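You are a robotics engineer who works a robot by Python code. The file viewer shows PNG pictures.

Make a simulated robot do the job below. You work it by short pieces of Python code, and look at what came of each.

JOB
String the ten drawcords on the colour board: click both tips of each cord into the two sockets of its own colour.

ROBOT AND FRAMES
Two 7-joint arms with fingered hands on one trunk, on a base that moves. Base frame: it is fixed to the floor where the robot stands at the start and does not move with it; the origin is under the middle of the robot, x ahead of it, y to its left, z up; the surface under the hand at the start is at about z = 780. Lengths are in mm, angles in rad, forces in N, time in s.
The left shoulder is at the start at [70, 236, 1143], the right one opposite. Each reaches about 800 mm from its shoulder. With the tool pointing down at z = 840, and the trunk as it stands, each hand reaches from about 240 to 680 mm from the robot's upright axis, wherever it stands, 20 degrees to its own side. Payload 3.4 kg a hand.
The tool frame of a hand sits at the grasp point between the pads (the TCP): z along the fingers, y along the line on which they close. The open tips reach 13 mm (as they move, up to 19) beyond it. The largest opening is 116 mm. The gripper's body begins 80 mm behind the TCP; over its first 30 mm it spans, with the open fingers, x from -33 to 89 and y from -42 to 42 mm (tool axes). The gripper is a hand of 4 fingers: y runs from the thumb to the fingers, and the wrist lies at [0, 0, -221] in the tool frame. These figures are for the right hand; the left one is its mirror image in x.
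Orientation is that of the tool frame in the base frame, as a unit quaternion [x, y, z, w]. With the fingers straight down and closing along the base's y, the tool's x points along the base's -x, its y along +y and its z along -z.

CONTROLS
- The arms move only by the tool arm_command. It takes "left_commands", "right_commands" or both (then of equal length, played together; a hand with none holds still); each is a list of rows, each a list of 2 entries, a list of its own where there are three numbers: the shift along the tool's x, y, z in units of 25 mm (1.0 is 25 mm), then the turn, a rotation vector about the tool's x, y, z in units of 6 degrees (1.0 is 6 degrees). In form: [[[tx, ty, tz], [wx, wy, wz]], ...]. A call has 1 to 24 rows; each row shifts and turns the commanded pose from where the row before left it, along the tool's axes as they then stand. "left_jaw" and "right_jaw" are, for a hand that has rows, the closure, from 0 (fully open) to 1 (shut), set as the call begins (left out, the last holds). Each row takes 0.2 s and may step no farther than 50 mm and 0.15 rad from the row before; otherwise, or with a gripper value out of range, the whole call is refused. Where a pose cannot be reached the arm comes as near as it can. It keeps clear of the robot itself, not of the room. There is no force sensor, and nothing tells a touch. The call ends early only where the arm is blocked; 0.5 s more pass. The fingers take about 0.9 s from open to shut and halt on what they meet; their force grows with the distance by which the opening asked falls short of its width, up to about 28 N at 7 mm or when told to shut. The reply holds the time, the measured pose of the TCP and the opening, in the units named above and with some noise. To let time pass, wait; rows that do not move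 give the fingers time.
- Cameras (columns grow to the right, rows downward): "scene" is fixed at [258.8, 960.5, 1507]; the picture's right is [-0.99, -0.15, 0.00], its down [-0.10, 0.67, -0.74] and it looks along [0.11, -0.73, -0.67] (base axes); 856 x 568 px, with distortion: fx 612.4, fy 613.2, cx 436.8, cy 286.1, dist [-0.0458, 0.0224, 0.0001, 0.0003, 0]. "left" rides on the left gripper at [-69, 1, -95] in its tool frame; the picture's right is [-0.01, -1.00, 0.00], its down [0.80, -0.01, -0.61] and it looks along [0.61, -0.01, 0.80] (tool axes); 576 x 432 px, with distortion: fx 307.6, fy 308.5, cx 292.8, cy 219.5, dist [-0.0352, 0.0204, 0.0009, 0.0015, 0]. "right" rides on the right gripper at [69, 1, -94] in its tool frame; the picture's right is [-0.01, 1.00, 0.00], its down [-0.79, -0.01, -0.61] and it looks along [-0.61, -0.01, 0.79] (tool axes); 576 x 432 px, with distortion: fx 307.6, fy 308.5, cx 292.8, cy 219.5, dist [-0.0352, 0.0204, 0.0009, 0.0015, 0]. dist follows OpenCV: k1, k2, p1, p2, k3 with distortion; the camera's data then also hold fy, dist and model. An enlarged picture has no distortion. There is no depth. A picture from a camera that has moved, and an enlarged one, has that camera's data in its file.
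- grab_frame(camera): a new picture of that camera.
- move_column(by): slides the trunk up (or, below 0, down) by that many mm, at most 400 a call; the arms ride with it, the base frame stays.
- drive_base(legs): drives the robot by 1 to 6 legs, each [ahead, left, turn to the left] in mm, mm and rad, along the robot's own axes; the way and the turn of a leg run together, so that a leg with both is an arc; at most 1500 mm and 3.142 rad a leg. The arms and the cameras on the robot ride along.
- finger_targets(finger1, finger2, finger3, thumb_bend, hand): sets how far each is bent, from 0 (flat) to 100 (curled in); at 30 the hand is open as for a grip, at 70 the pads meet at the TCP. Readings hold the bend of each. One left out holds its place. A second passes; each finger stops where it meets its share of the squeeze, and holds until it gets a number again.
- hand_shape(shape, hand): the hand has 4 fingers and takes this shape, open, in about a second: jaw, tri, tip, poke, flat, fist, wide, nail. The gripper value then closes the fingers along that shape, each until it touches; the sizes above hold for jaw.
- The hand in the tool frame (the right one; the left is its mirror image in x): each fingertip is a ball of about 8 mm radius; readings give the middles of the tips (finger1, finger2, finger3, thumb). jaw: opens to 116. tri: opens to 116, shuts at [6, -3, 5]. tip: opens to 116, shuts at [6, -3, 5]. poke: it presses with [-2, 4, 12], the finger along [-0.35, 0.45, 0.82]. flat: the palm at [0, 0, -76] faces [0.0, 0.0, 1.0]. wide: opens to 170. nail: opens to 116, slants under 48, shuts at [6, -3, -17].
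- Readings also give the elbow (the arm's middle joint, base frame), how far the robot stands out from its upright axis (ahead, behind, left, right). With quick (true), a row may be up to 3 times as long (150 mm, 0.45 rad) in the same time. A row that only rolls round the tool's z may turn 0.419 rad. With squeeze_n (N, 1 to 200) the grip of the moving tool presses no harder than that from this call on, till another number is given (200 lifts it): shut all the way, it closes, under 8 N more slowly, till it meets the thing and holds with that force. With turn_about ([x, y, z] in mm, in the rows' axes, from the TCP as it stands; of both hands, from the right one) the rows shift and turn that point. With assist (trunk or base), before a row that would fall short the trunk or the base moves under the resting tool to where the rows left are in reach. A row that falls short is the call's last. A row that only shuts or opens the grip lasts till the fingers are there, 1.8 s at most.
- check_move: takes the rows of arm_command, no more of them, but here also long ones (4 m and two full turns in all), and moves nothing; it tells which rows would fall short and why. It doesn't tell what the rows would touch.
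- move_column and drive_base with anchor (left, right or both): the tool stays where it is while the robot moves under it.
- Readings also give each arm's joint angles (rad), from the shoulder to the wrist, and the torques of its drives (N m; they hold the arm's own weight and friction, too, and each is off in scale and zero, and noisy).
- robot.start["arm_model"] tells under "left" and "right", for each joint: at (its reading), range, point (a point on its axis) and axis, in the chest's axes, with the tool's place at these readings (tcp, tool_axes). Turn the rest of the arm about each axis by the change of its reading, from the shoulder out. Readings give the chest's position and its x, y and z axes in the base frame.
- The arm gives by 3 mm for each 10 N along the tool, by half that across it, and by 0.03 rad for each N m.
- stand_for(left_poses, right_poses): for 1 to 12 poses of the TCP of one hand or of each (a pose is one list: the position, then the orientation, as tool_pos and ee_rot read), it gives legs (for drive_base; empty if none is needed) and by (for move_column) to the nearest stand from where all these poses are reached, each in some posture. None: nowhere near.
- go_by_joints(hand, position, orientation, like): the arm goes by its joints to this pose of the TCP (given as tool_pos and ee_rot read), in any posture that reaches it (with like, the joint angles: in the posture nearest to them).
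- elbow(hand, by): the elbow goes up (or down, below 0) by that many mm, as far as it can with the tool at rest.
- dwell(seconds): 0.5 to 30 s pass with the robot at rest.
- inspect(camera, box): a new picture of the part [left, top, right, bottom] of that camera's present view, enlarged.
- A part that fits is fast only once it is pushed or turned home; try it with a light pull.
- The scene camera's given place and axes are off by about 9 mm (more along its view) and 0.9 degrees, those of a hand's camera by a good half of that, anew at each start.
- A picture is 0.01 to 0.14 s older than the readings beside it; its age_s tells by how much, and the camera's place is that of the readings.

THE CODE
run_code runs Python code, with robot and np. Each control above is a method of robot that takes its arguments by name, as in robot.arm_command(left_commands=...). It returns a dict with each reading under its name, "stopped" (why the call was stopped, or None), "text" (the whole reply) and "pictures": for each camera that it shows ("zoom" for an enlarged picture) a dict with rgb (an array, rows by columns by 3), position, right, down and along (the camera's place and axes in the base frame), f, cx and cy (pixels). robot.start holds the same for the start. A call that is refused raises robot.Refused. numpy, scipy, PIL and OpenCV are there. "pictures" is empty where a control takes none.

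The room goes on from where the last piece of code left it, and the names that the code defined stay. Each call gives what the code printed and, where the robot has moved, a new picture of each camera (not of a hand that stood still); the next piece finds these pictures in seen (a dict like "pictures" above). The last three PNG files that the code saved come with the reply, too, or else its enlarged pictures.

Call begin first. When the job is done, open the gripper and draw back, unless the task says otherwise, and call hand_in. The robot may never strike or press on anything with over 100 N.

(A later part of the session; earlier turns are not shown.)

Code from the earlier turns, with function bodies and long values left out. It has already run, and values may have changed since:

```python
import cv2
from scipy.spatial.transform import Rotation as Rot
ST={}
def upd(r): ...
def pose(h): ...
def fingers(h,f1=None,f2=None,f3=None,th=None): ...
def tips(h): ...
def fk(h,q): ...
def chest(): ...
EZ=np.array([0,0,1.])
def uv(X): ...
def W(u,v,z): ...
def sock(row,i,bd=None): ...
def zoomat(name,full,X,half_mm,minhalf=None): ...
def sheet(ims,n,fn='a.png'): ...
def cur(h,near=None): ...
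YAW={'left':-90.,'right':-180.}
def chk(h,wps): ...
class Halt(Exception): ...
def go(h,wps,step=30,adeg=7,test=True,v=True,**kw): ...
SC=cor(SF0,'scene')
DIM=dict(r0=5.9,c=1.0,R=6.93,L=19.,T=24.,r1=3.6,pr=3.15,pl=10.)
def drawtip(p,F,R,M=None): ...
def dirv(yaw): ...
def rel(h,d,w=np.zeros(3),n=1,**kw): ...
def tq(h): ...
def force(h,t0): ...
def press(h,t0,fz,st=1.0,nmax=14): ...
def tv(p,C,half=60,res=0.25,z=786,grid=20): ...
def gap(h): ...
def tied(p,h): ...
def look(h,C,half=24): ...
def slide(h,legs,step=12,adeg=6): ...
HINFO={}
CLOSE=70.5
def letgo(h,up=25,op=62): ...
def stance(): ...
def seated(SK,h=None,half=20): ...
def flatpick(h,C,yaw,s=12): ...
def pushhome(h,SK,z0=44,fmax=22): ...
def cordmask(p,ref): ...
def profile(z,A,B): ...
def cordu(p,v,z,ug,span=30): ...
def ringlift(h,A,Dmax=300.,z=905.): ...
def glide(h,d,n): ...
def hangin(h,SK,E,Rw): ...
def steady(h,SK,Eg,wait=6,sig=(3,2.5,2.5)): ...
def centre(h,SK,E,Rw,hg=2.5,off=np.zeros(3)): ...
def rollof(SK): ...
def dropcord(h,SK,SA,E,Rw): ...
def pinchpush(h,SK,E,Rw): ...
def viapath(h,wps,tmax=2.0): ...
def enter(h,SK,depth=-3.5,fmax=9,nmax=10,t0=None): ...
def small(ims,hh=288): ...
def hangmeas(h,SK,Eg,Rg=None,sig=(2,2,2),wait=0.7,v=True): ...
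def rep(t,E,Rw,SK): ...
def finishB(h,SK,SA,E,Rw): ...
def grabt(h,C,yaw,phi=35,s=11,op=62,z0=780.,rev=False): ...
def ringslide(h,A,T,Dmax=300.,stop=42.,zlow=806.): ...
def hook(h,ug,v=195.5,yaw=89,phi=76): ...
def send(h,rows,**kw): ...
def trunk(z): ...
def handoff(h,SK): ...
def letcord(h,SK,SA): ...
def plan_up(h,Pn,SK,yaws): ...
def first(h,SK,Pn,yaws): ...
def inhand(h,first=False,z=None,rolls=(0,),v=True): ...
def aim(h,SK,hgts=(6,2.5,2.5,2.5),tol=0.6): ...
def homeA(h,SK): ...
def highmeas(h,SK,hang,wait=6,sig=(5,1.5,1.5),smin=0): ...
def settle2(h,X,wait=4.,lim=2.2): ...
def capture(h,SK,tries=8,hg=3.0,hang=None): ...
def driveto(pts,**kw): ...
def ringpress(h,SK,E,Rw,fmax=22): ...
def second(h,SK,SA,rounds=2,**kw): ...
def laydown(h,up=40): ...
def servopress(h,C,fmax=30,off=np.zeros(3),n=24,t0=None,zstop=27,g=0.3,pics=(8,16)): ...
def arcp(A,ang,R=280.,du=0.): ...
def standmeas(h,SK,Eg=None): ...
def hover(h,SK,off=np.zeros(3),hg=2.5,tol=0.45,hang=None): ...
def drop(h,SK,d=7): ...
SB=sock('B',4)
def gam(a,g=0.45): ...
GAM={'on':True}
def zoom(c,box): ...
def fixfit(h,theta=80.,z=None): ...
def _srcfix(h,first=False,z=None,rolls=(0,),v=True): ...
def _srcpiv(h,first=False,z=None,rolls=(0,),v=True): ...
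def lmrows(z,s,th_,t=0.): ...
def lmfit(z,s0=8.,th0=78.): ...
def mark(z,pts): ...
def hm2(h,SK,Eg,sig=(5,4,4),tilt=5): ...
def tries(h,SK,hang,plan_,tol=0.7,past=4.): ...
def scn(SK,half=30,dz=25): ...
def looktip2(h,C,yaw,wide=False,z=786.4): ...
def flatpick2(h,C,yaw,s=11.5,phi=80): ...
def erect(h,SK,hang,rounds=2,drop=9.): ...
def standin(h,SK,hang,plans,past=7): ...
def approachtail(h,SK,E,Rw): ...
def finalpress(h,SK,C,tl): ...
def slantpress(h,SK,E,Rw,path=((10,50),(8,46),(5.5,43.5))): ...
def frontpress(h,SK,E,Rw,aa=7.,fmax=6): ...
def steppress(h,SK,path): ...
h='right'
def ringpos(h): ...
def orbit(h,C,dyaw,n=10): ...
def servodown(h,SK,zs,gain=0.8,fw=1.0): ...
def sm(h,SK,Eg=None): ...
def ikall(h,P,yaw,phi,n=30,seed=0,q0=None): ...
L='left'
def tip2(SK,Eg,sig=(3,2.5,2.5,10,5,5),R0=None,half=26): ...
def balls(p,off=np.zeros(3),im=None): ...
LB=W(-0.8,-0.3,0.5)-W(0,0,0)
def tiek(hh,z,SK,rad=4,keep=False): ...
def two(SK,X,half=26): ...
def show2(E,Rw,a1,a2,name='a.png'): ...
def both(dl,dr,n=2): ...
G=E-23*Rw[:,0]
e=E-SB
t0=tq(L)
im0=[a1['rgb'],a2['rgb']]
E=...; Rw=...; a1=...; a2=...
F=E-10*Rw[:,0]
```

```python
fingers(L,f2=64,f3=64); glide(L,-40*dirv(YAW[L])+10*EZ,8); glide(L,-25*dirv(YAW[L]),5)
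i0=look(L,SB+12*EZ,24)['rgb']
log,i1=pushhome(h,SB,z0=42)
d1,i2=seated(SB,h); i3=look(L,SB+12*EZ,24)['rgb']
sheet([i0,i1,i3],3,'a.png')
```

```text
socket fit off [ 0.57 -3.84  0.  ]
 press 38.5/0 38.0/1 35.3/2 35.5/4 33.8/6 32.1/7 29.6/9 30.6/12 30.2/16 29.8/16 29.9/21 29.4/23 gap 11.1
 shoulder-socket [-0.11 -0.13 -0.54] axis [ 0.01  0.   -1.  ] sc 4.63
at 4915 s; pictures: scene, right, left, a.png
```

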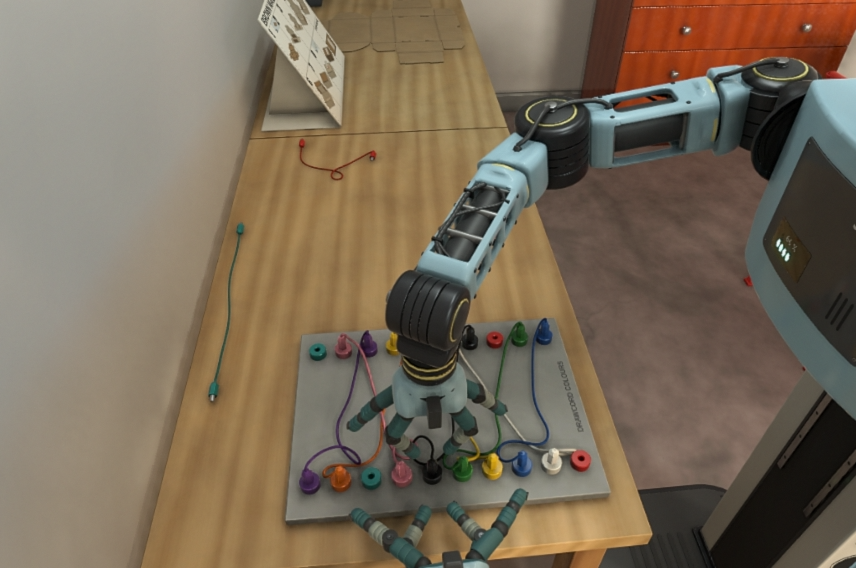

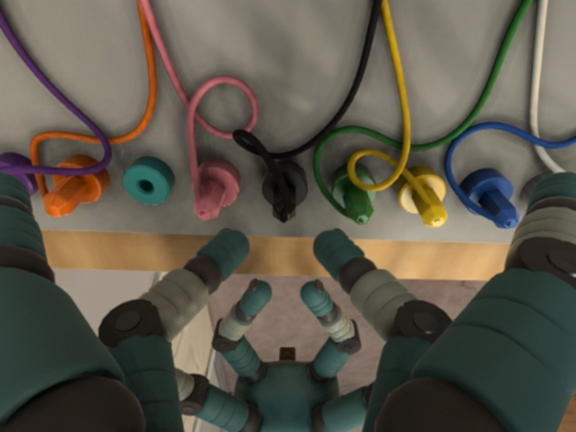

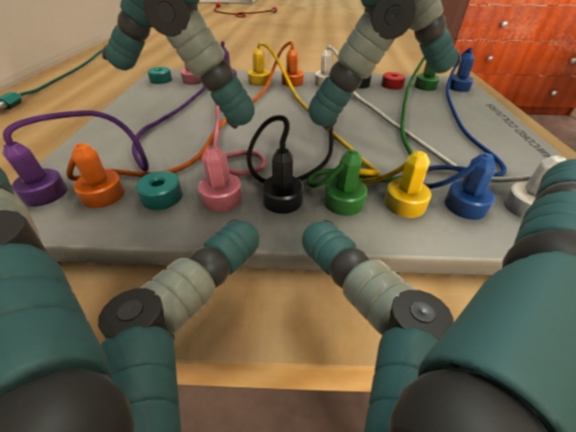

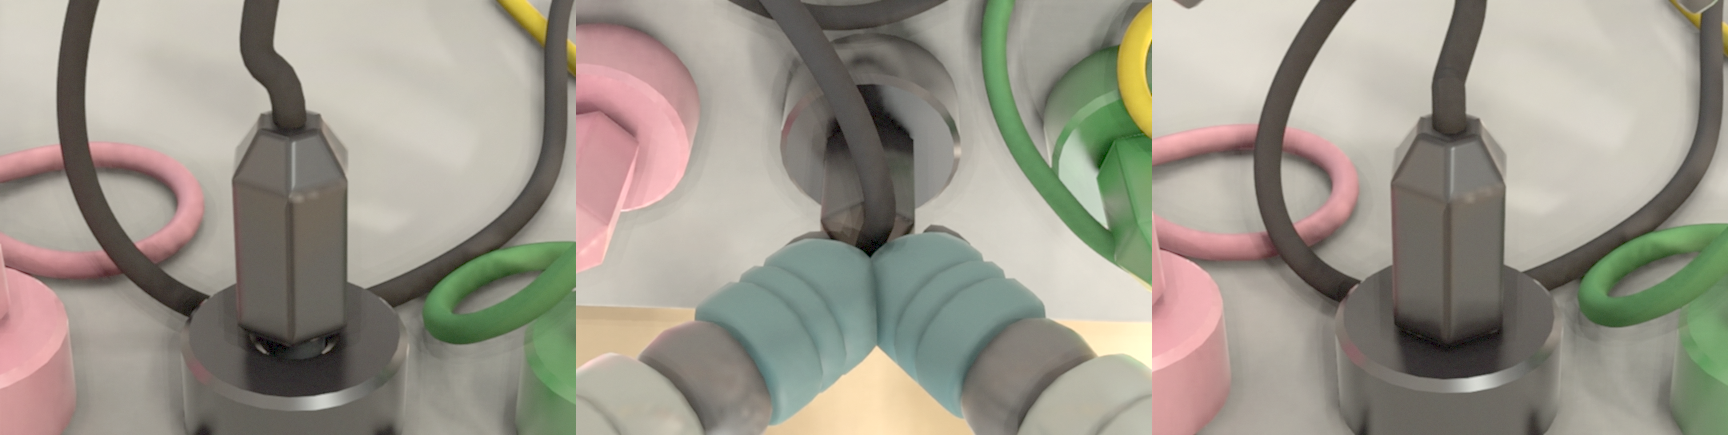

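```python
glide(h,50*EZ,6)
GAM['on']=False
glide(L,-25*dirv(YAW[L])+5*EZ,5)
ims=[look(L,sock('B',i)+10*EZ,22)['rgb'] for i in (0,1,3,4,5,6,7,8)]
sheet([cv2.resize(i,(432,324)) for i in ims],4,'a.png')
```

```text
at 4918 s; pictures: scene, right, left, a.png
```

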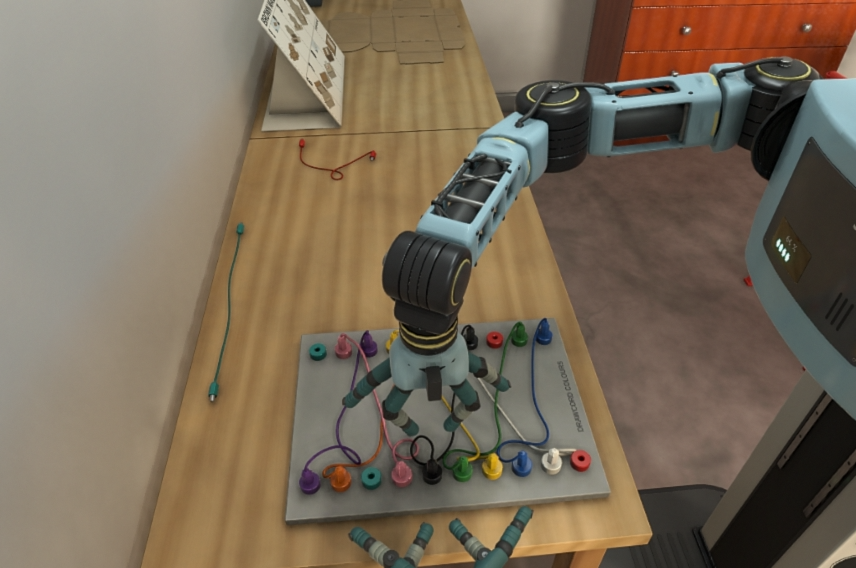

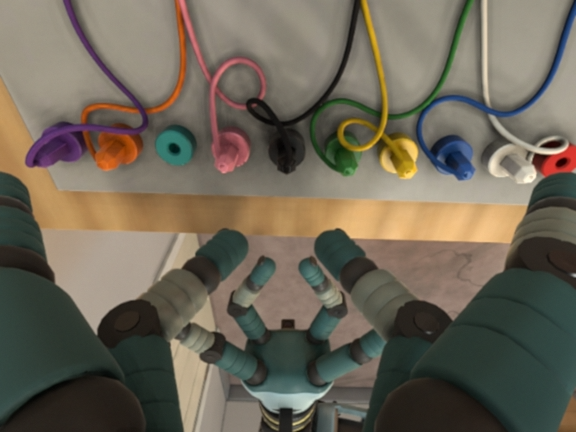

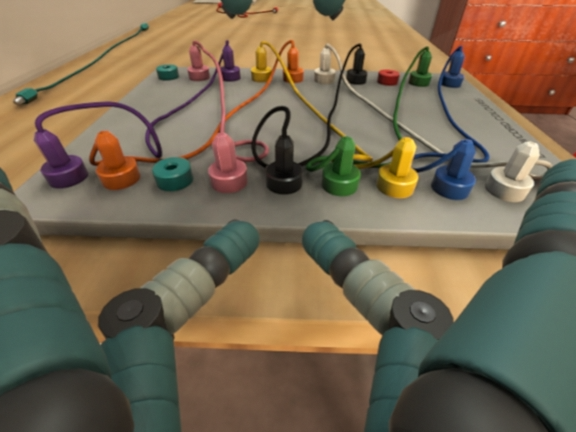

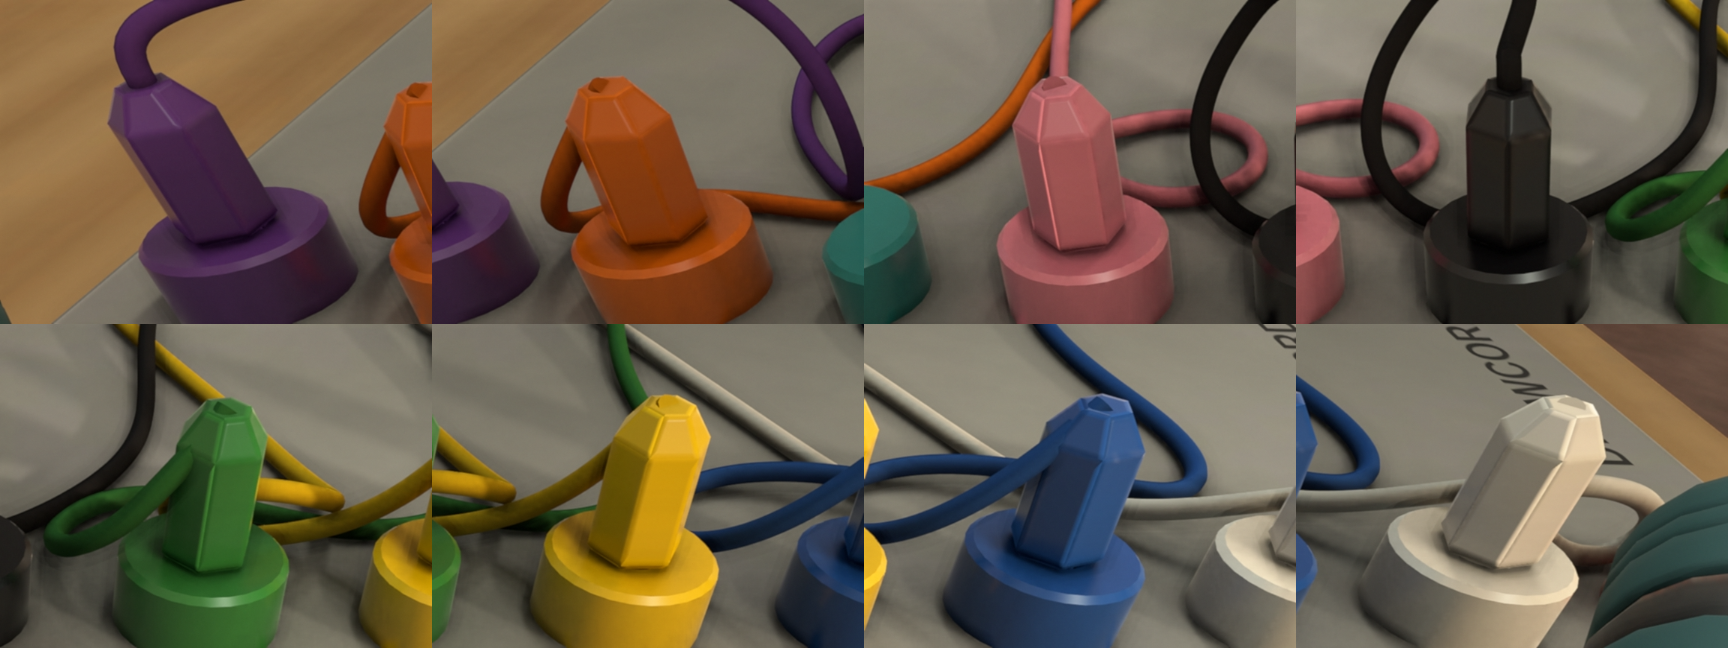

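```python
def rb(): 
    cp,cR=chest(); return cp,cR
QPARK=[0.552, 2.103, -0.953, 1.73, -1.155, 1.197, -1.513]
def parkleft():
    cp,cR=chest(); p,R,_,_=fk(L,QPARK); P=cp+cR@p; R=cR@R
    upd(robot.go_by_joints(hand=L,position=[float(x) for x in P],orientation=[float(x) for x in Rot.from_matrix(R).as_quat()],like=QPARK))
    YAW[L]=cur(L,20)[1]; print('left at',uv(cur(L)[0]),ST['left_joint angles'])
go(L,[(W(440,640,900),-80,80),(W(390,790,960),-55,70)])
parkleft()
go(h,[(W(400,330,930),180,0),(W(380,200,930),90,0)])
```

```text
left pinch [389.58 793.36 960.  ] err [-0.42  3.36  0.  ] yaw -54.9 phi 70.1 q [-0.3   0.84  0.53  1.84  1.99 -1.24  0.44] elb [-21. 898. 990.]
left at [ 206.03 1038.04  947.68] [0.553, 2.117, -0.962, 1.737, -1.145, 1.187, -1.52]
right pinch [379.87 199.96 929.59] err [-0.13 -0.04 -0.41] yaw 90.1 phi 0.0 q [ 1.37  1.01 -1.37  1.94  1.48 -1.64  0.91] elb [ 173.   -7. 1139.]
at 4930 s; pictures: scene, right, left
```

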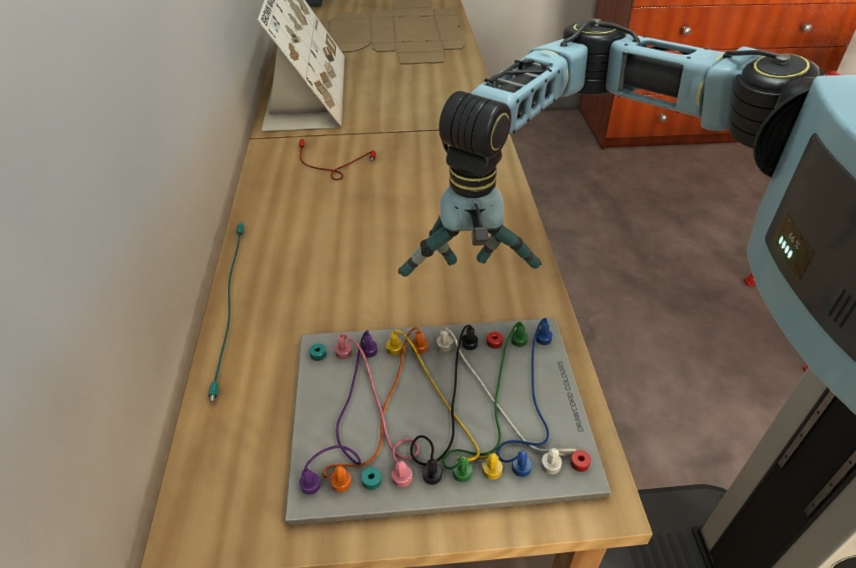

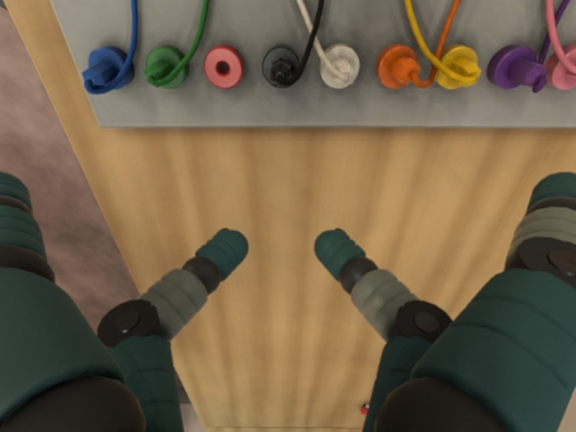

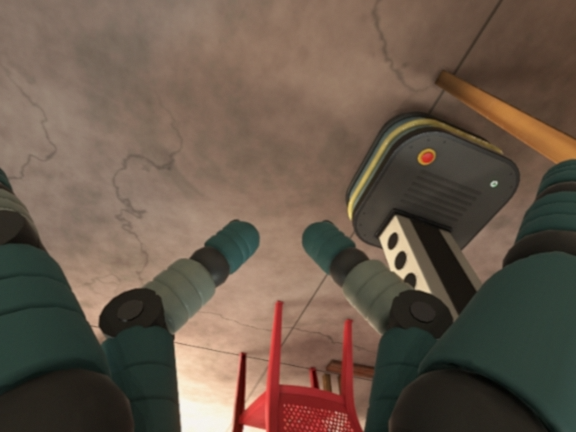

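```python
driveto([(-60,260),(120,-40)]); print(stance(),uv(cur(h)[0]),chest()[0][2])
trunk(1150)
go(h,[(W(540,-330,900),82,20)])
p=tied(robot.grab_frame(camera=h)['pictures'][h],h)
z=zoomat('scene',SC,W(600,-330,784),110)
sheet([tv(p,W(600,-320,784),130,0.4,784),tv(z,W(600,-330,784),130,0.4,784)],2,'a.png')
```

```text
base -59 262 -1 pinch [385.69  10.66 928.89] q [ 1.37  1.01 -1.37  1.94  1.48 -1.64  0.91]
 base 122 -43 0 pinch [ 567.61 -293.91  929.7 ] q [ 1.37  1.01 -1.37  1.94  1.48 -1.64  0.91]
(array([122.31, -42.84]), np.float64(0.0004179169648108605)) [ 567.61 -293.91  929.7 ] 1166.2
 chest z 1152
right pinch [ 541.68 -331.27  899.05] err [ 1.68 -1.27 -0.95] yaw 81.8 phi 20.1 q [ 1.22  1.38 -1.29  2.01  1.75 -1.3   0.72] elb [ 269. -543. 1131.]
at 4937 s; pictures: scene, right, left, a.png
```

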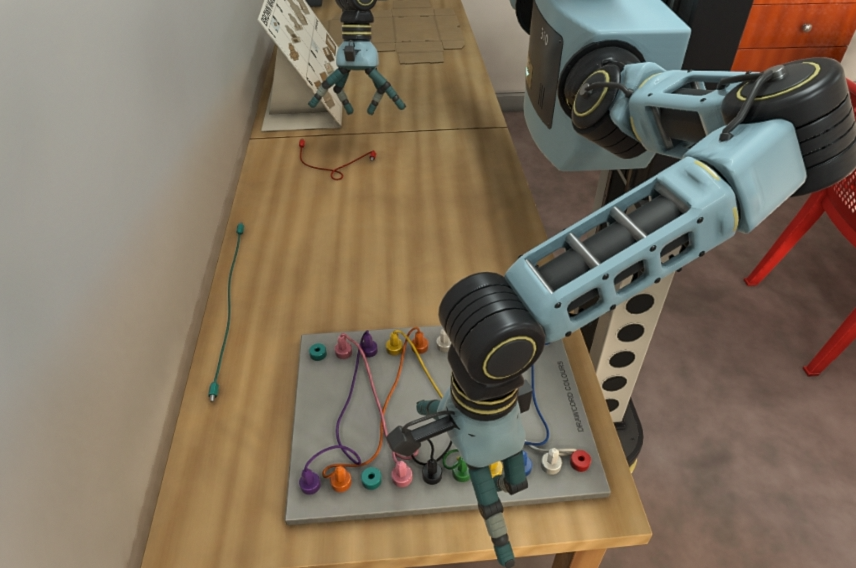

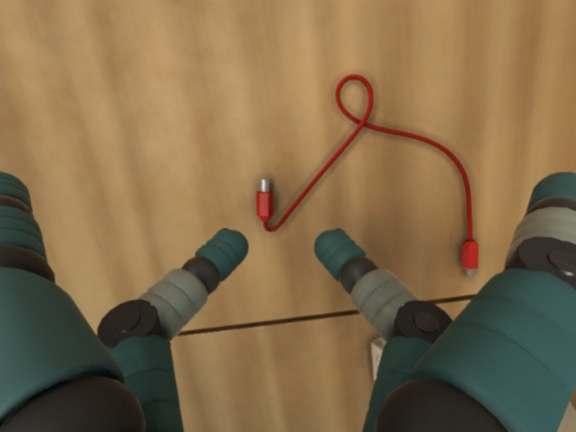

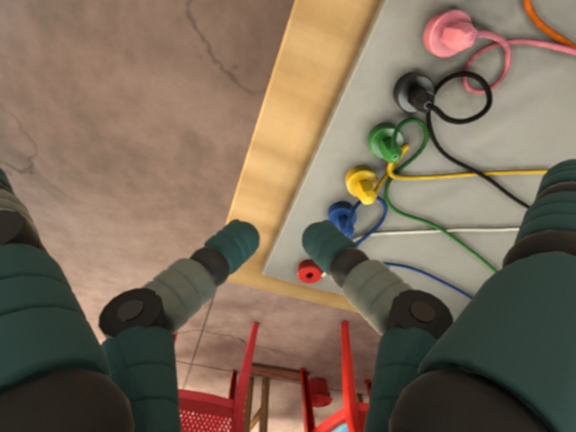

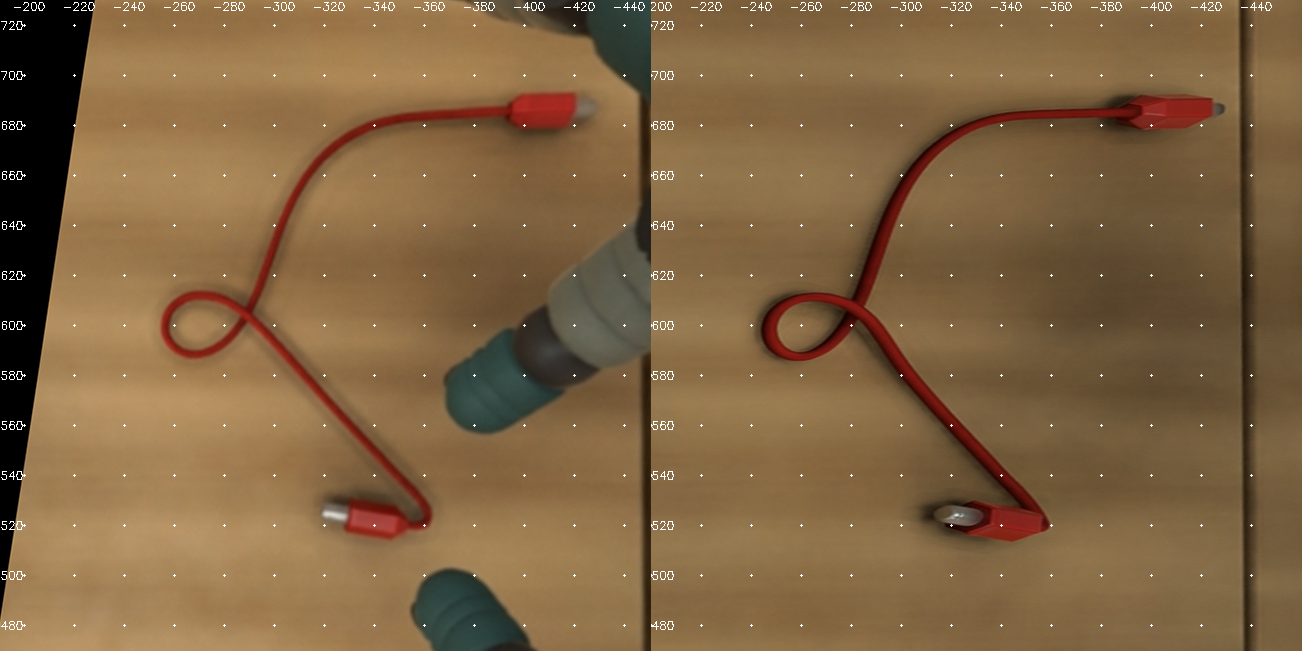

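```python
go(h,[(W(523,-345,840),82,25)])
y,im=grabt(h,W(523,-338,786),82,phi=25,s=12)
print(y,gap(h)); sheet([im,look(h,cur(h)[0],35)['rgb']],2,'a.png')
```

```text
right pinch [ 522.22 -345.02  840.71] err [-0.78 -0.02  0.71] yaw 81.9 phi 24.9 q [ 1.07  1.47 -1.35  1.99  1.79 -1.08  0.53] elb [ 243. -546. 1131.]
 tip front [ 524.27 -327.73  784.29] yaw 80.6 pitch -1.3 roll -1.2 score 4.35
 tip front [ 524.33 -326.89  785.33] yaw 80.6 pitch -0.7 roll -1.0 score 4.94
 press 5 [ 524.05 -339.41  791.29] [ 1.28 -0.57 -7.72]
 closed 0 [-19.1  10.4   5.8 -19.   -9.8   5.3]
80.57284936690648 20.200000000000003
at 4945 s; pictures: scene, right, a.png
```

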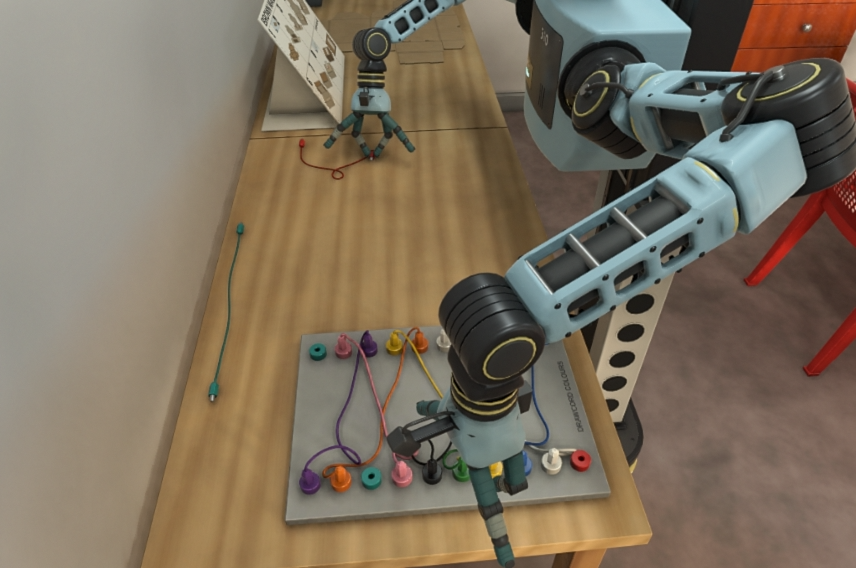

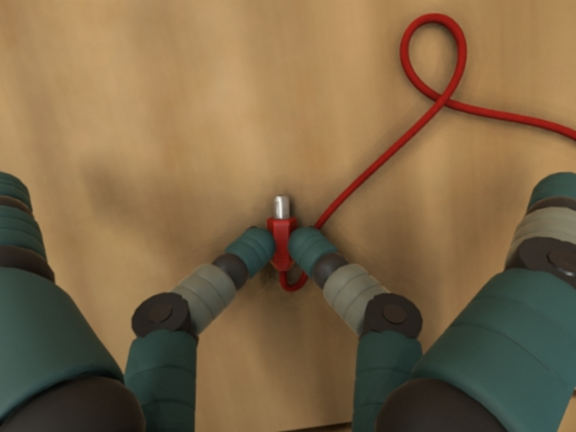

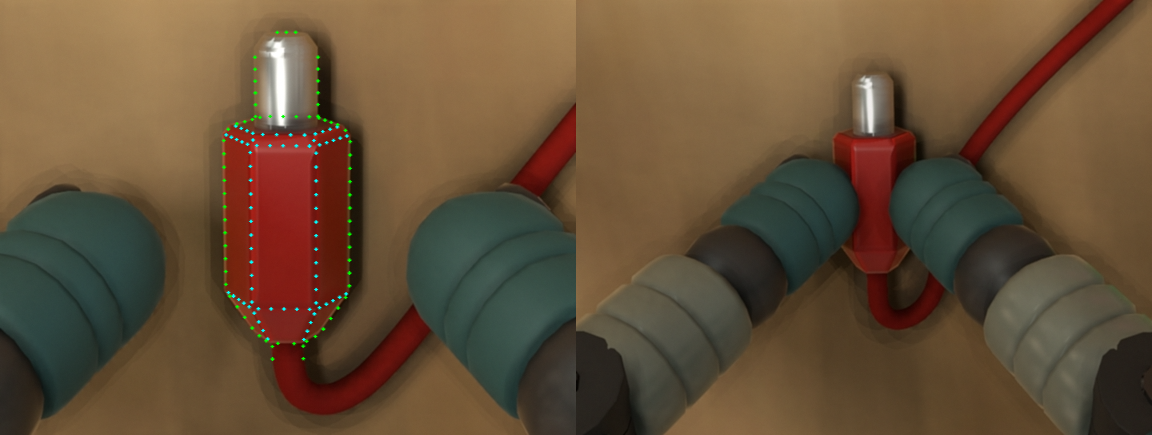

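```python
slide(h,[(505,-290,95)],step=8); sheet([look(h,cur(h)[0],35)['rgb']],1,'a.png')
```

```text
slid [ 503.72 -290.4   794.05] gap 18.6
at 4947 s; pictures: scene, right, a.png
```

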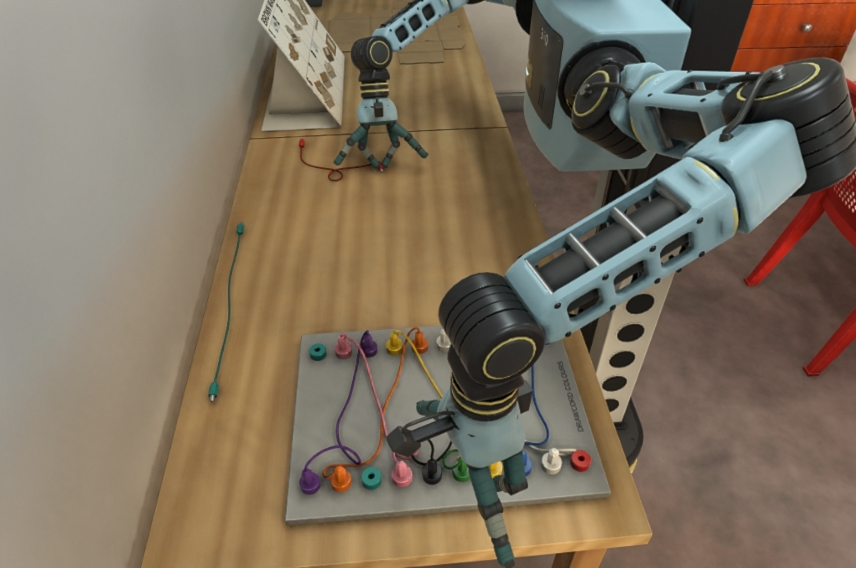

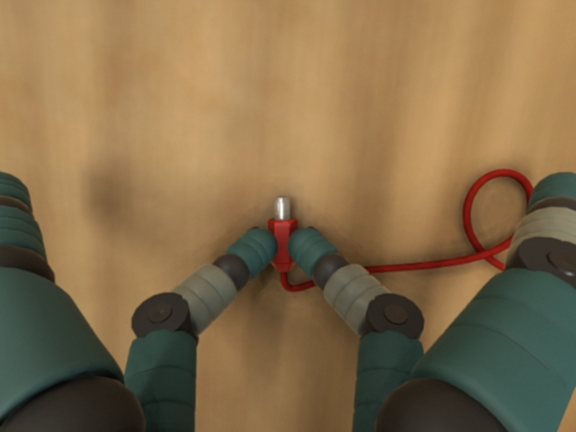

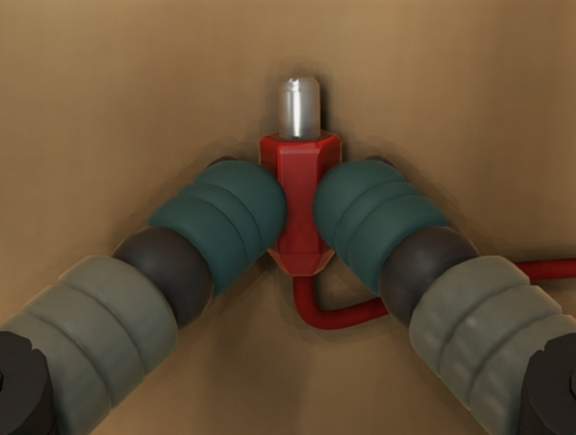

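```python
Cc=cur(h)[0].copy(); letgo(h,up=20)
y,im=grabt(h,Cc+2*dirv(95),95,phi=25,s=12); print(y,gap(h))
slide(h,[(470,-200,105),(420,-80,110)],step=10)
print(ST['right_joint angles'])
```

```text
tip front [ 505.59 -278.46  786.7 ] yaw 93.8 pitch 0.8 roll -0.3 score 3.82
 tip front [ 504.27 -278.87  787.1 ] yaw 95.5 pitch -0.0 roll -3.6 score 4.84
 press 4 [ 505.25 -290.32  790.41] [ 2.1   2.33 -7.  ]
 closed 0 [-18.9  10.9   6.1 -19.  -11.1   6.8]
95.47603104743435 22.0
 slid [ 470.84 -201.33  791.34] gap 21.1
 slid [420.3  -79.29 794.38] gap 18.3
[1.044, 0.771, -1.555, 2.201, 1.258, -1.126, 1.04]
at 4960 s; pictures: scene, right, 6800_zoom.png, 6804_zoom.png
```

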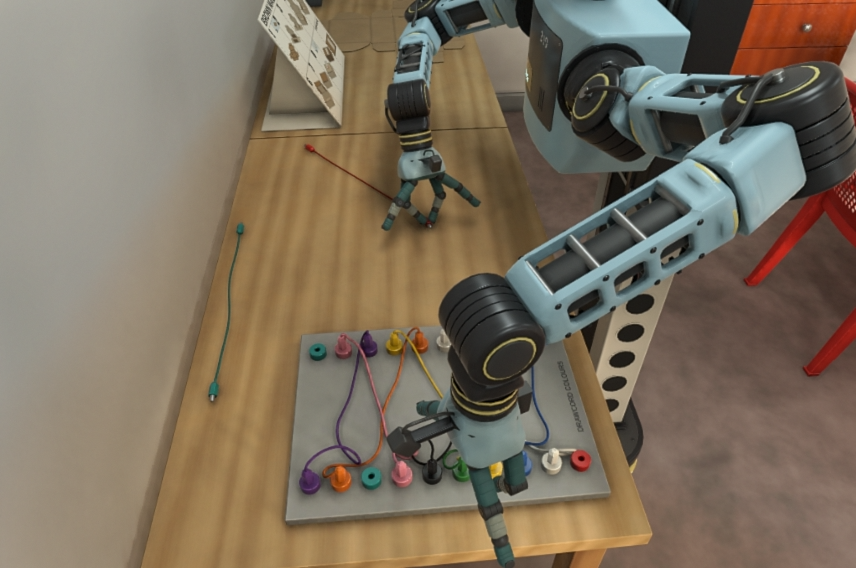

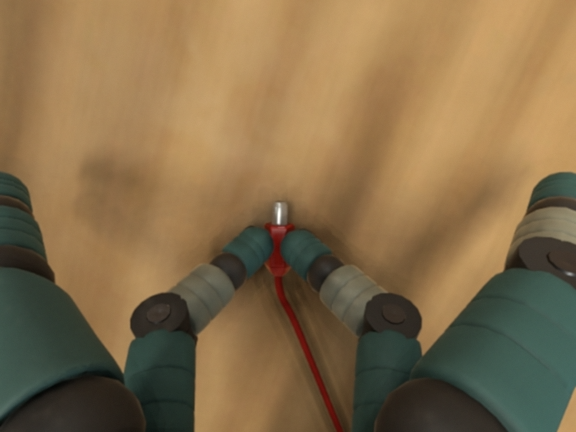

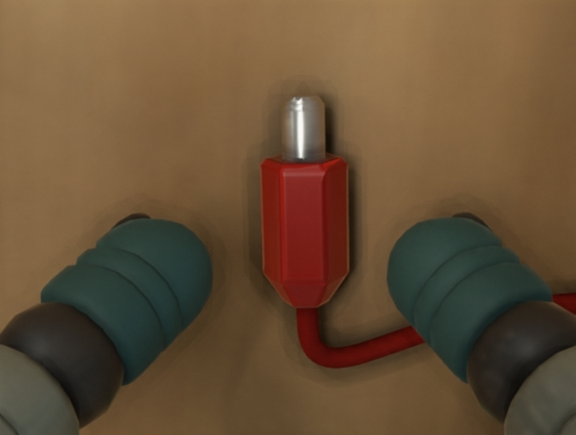

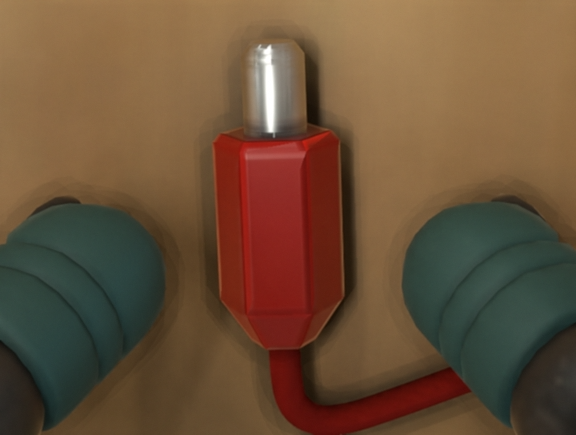

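```python
Cc=cur(h)[0].copy(); letgo(h,up=30)
driveto([(10,130)],anchor='right'); print(uv(cur(h)[0]))
y,im=grabt(h,Cc+2*dirv(110),110,phi=25,s=12); print(y,gap(h))
def slide2(h,legs,step=10,adeg=6):
    z0=cur(h)[0][2]
    for u,v,yw in legs:
        P,y,f=cur(h,YAW[h]); d=W(u,v,z0)-P; d[2]=np.clip(d[2],-1.5,0)
        ok,t=chk(h,[(P+d,yw,f)])
        if not ok: raise Halt(t)
        n=int(np.ceil(max(np.linalg.norm(d)/step,abs(yw-y)/adeg,1)))
        rel(h,d,w=np.radians(yw-y)*EZ,n=n); YAW[h]=yw
        print(' slid',uv(cur(h)[0]),'gap %.1f'%gap(h))
slide2(h,[(345,-10,115),(330,60,100),(340,135,90)])
```

```text
base 12 130 -0 pinch [418.21 -77.61 820.11] q [ 1.11  1.13 -1.39  1.9   1.72 -1.24  0.32]
[418.21 -77.61 820.11]
 tip front [415.5  -70.42 786.27] yaw 108.2 pitch 0.5 roll -2.7 score 4.26
 tip front [415.62 -71.11 785.56] yaw 108.2 pitch 0.3 roll -0.6 score 4.65
 press 7 [422.21 -81.62 790.16] [-0.93 -0.74 -8.23]
 closed 0 [-18.7   8.5   5.  -19.  -14.3   6.2]
108.19855961366774 22.8
 slid [345.62  -9.95 792.47] gap 23.1
 slid [328.63  59.35 791.7 ] gap 22.8
 slid [338.6  135.3  790.64] gap 26.7
at 4984 s; pictures: scene, right, left, 6820_zoom.png, 6824_zoom.png
```

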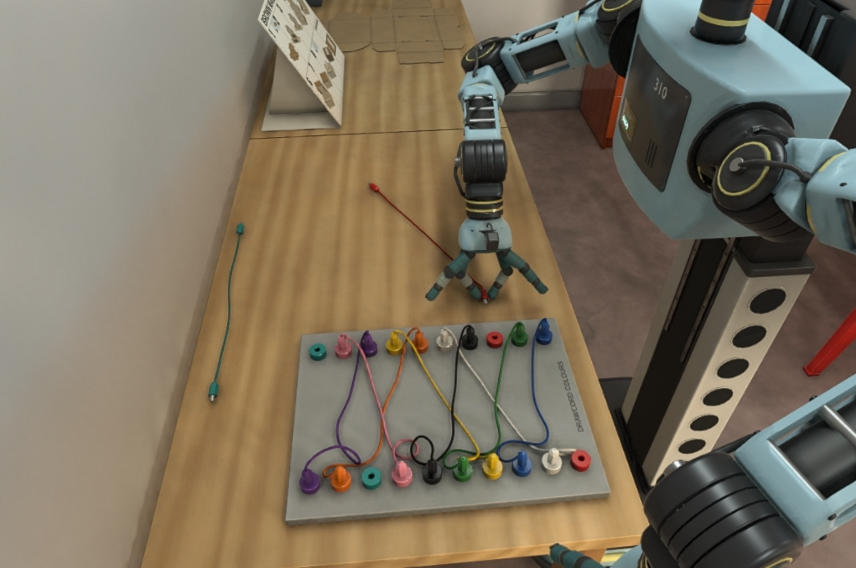

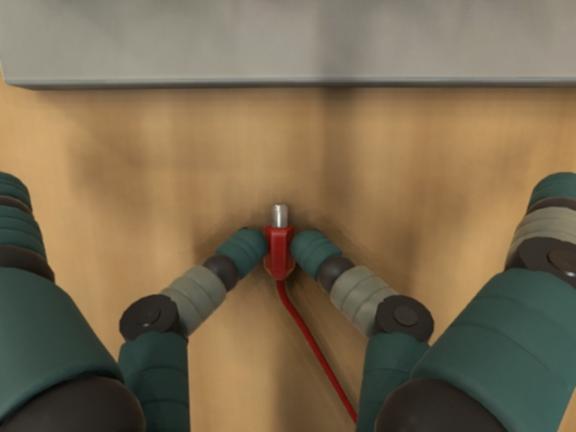

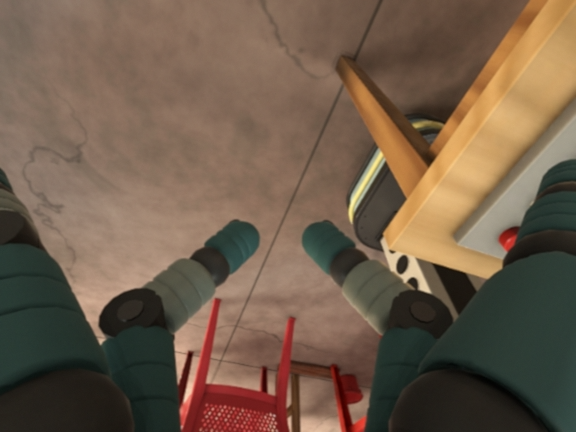

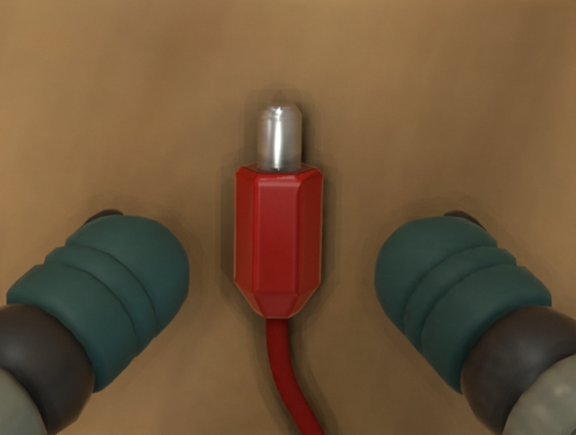

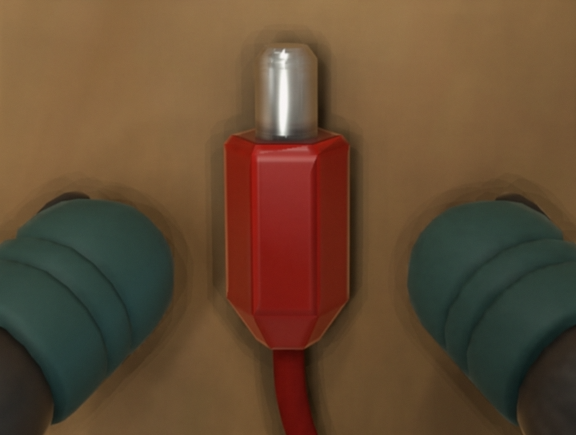

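```python
slide2(h,[(338,138,104)])
Cc=cur(h)[0].copy(); letgo(h,up=40)
driveto([(-65,275)],anchor='right')
SA=sock('A',7); SB=sock('B',9)
go(h,[(W(345,115,835),104,70)])
Fg,Rg,y,im=looktip2(h,Cc+2*dirv(104),104,True); sheet([im,zoomat('scene',SC,W(340,150,790),60)['rgb']],2,'a.png')
```

```text
slid [337.56 139.12 791.72] gap 24.4
 base -66 279 -0 pinch [338.22 138.55 827.69] q [ 1.08  0.97 -1.35  1.97  1.58 -1.22  0.67]
right pinch [345.28 114.86 835.71] err [ 0.28 -0.14  0.71] yaw 103.8 phi 69.9 q [ 0.72  1.02 -1.09  1.49  2.45 -1.3  -0.23] elb [ 119. -178. 1031.]
 tip front [336.8  147.87 786.4 ] yaw 101.8 sc 4.72
at 4993 s; pictures: scene, right, left, a.png
```

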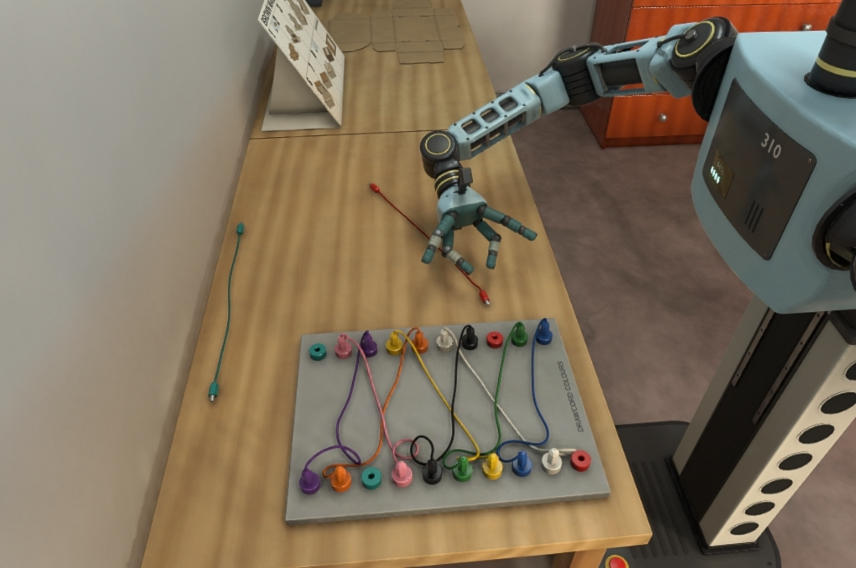

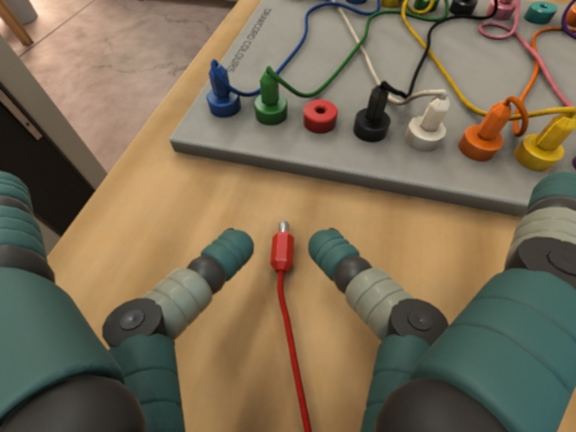

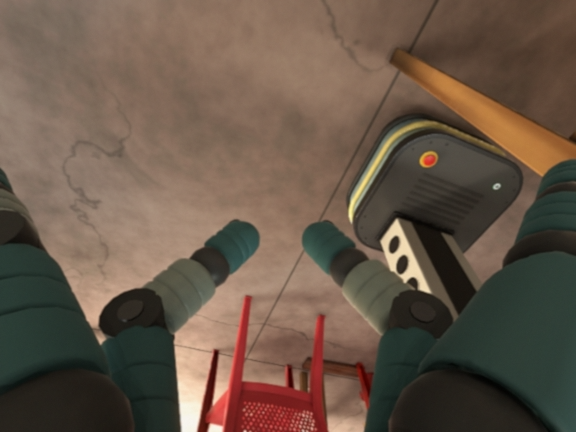

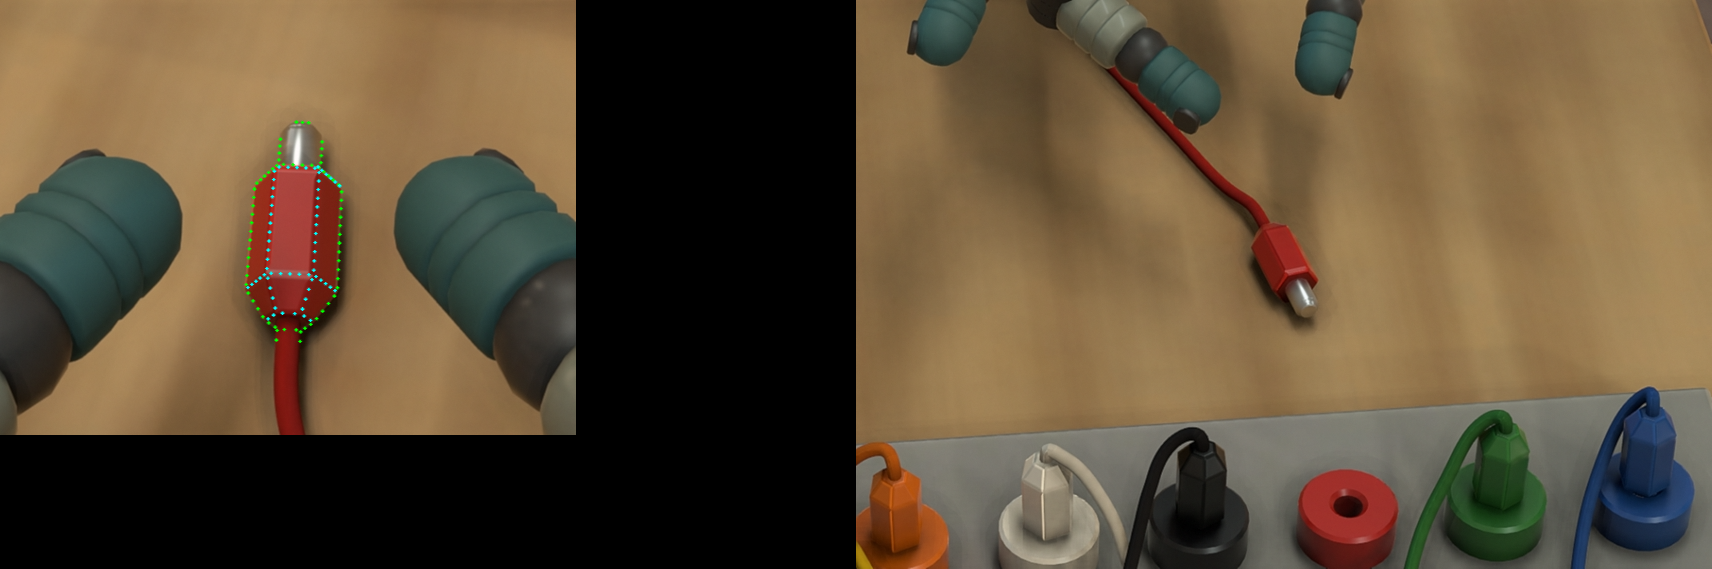

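```python
im=flatpick2(h,Fg-10*Rg[:,0],y,s=11.5); print(tips(h)[1:3]); sheet([im],1,'a.png')
```

```text
tip front [336.79 147.88 786.4 ] yaw 101.9 sc 4.79
 tip front [337.65 147.14 786.4 ] yaw 102.1 sc 4.69
 press 6 [338.88 135.96 786.11] [-0.88 -0.27 -7.29]
 tip front [336.51 147.05 786.39] yaw 102.3 sc 4.54
 fine [-0.82 -0.78] closed [-19.1  15.1   7.2 -19.3 -12.9   7.3] [-1.4  -0.56 -1.95]
 press 3 [336.98 135.3  785.71] [ -0.45   1.4  -11.28]
 held: s -13.1 t 1.6 theta 80.2 roll -1.1 gap 27.5
[[-18.7  14.6   7. ]
 [-19.3 -12.9   7.3]]
at 5005 s; pictures: scene, right, a.png
```

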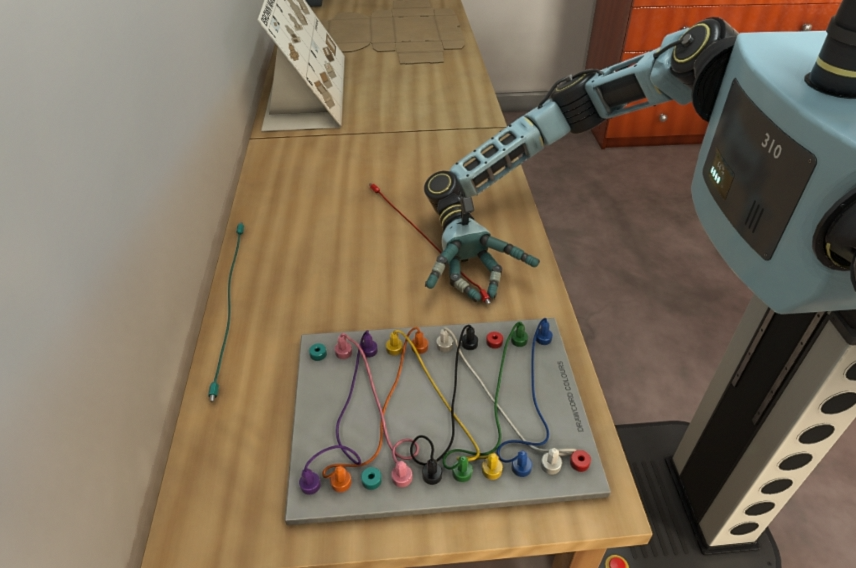

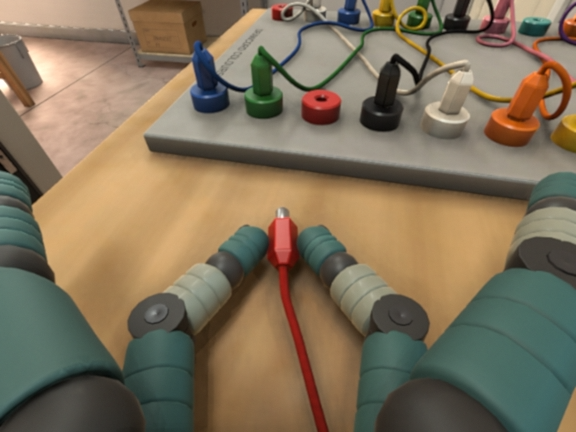

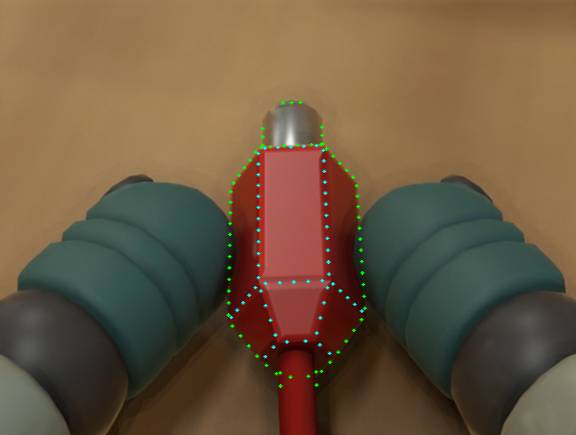

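```python
print(CLOSE); fingers(h,f2=CLOSE,f3=CLOSE); upd(robot.dwell(seconds=1)); F,Rw,im=inhand(h); print(tips(h)[1:3].ravel())
if gap(h)>22 and abs(HINFO['t'])<2.2:
    first(h,SA,W(338,122,814),(45,135,165))
else: sheet([im],1,'a.png')
```

```text
70.5
 held: s -14.1 t 3.0 theta 79.8 roll -0.9 gap 26.4
[-18.5  12.8   5.7 -19.2 -13.6   6. ]
at 5007 s; pictures: scene, a.png
```

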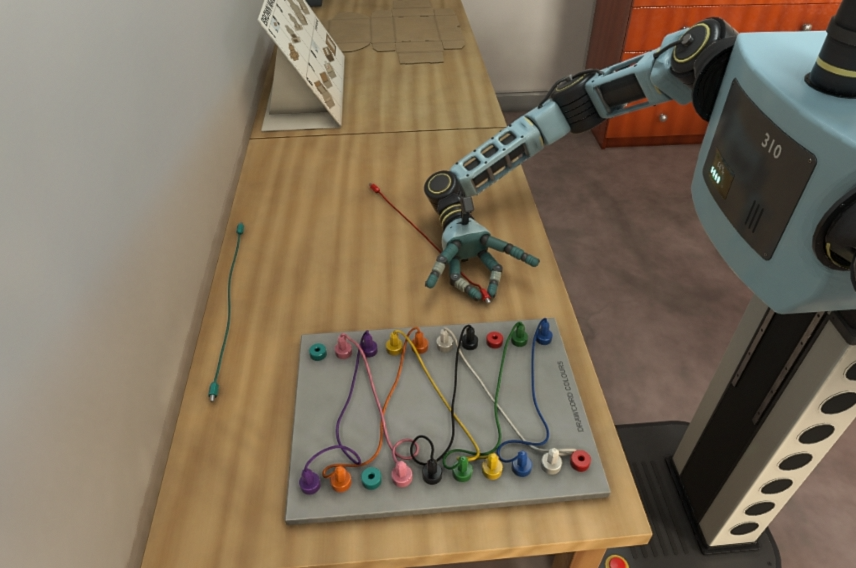

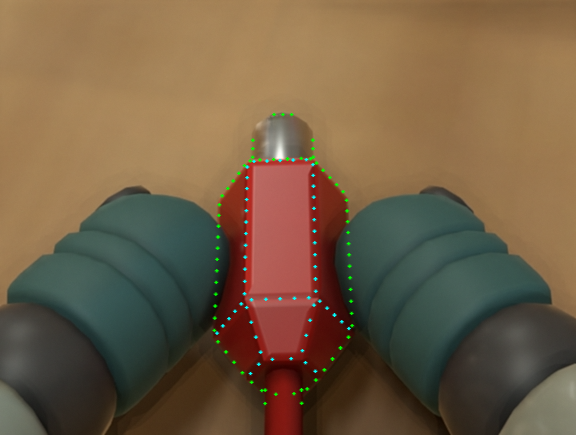

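```python
F,Rw,im0=inhand(h)
rel(h,-5*EZ,n=2); t0=tq(h); f=press(h,t0,10,1.0,nmax=10); rel(h,(-f[2]/3.3-1.0)*EZ); rel(h,7*EZ,n=3)
F,Rw,im1=inhand(h,True); upd(robot.dwell(seconds=2)); F,Rw,im2=inhand(h); print(tips(h)[1:3].ravel()); sheet([im0,im1,im2],3,'a.png')
```

```text
held: s -14.4 t 3.3 theta 79.6 roll -0.9 gap 26.4
 press 5 [338.47 134.28 786.31] [  0.34  -0.22 -13.15]
 held: s -13.0 t 1.7 theta 80.2 roll -1.7 gap 26.4
 held: s -13.6 t 2.4 theta 79.8 roll -1.0 gap 26.4
[-18.5  12.8   5.7 -19.2 -13.6   6. ]
at 5013 s; pictures: scene, a.png
```

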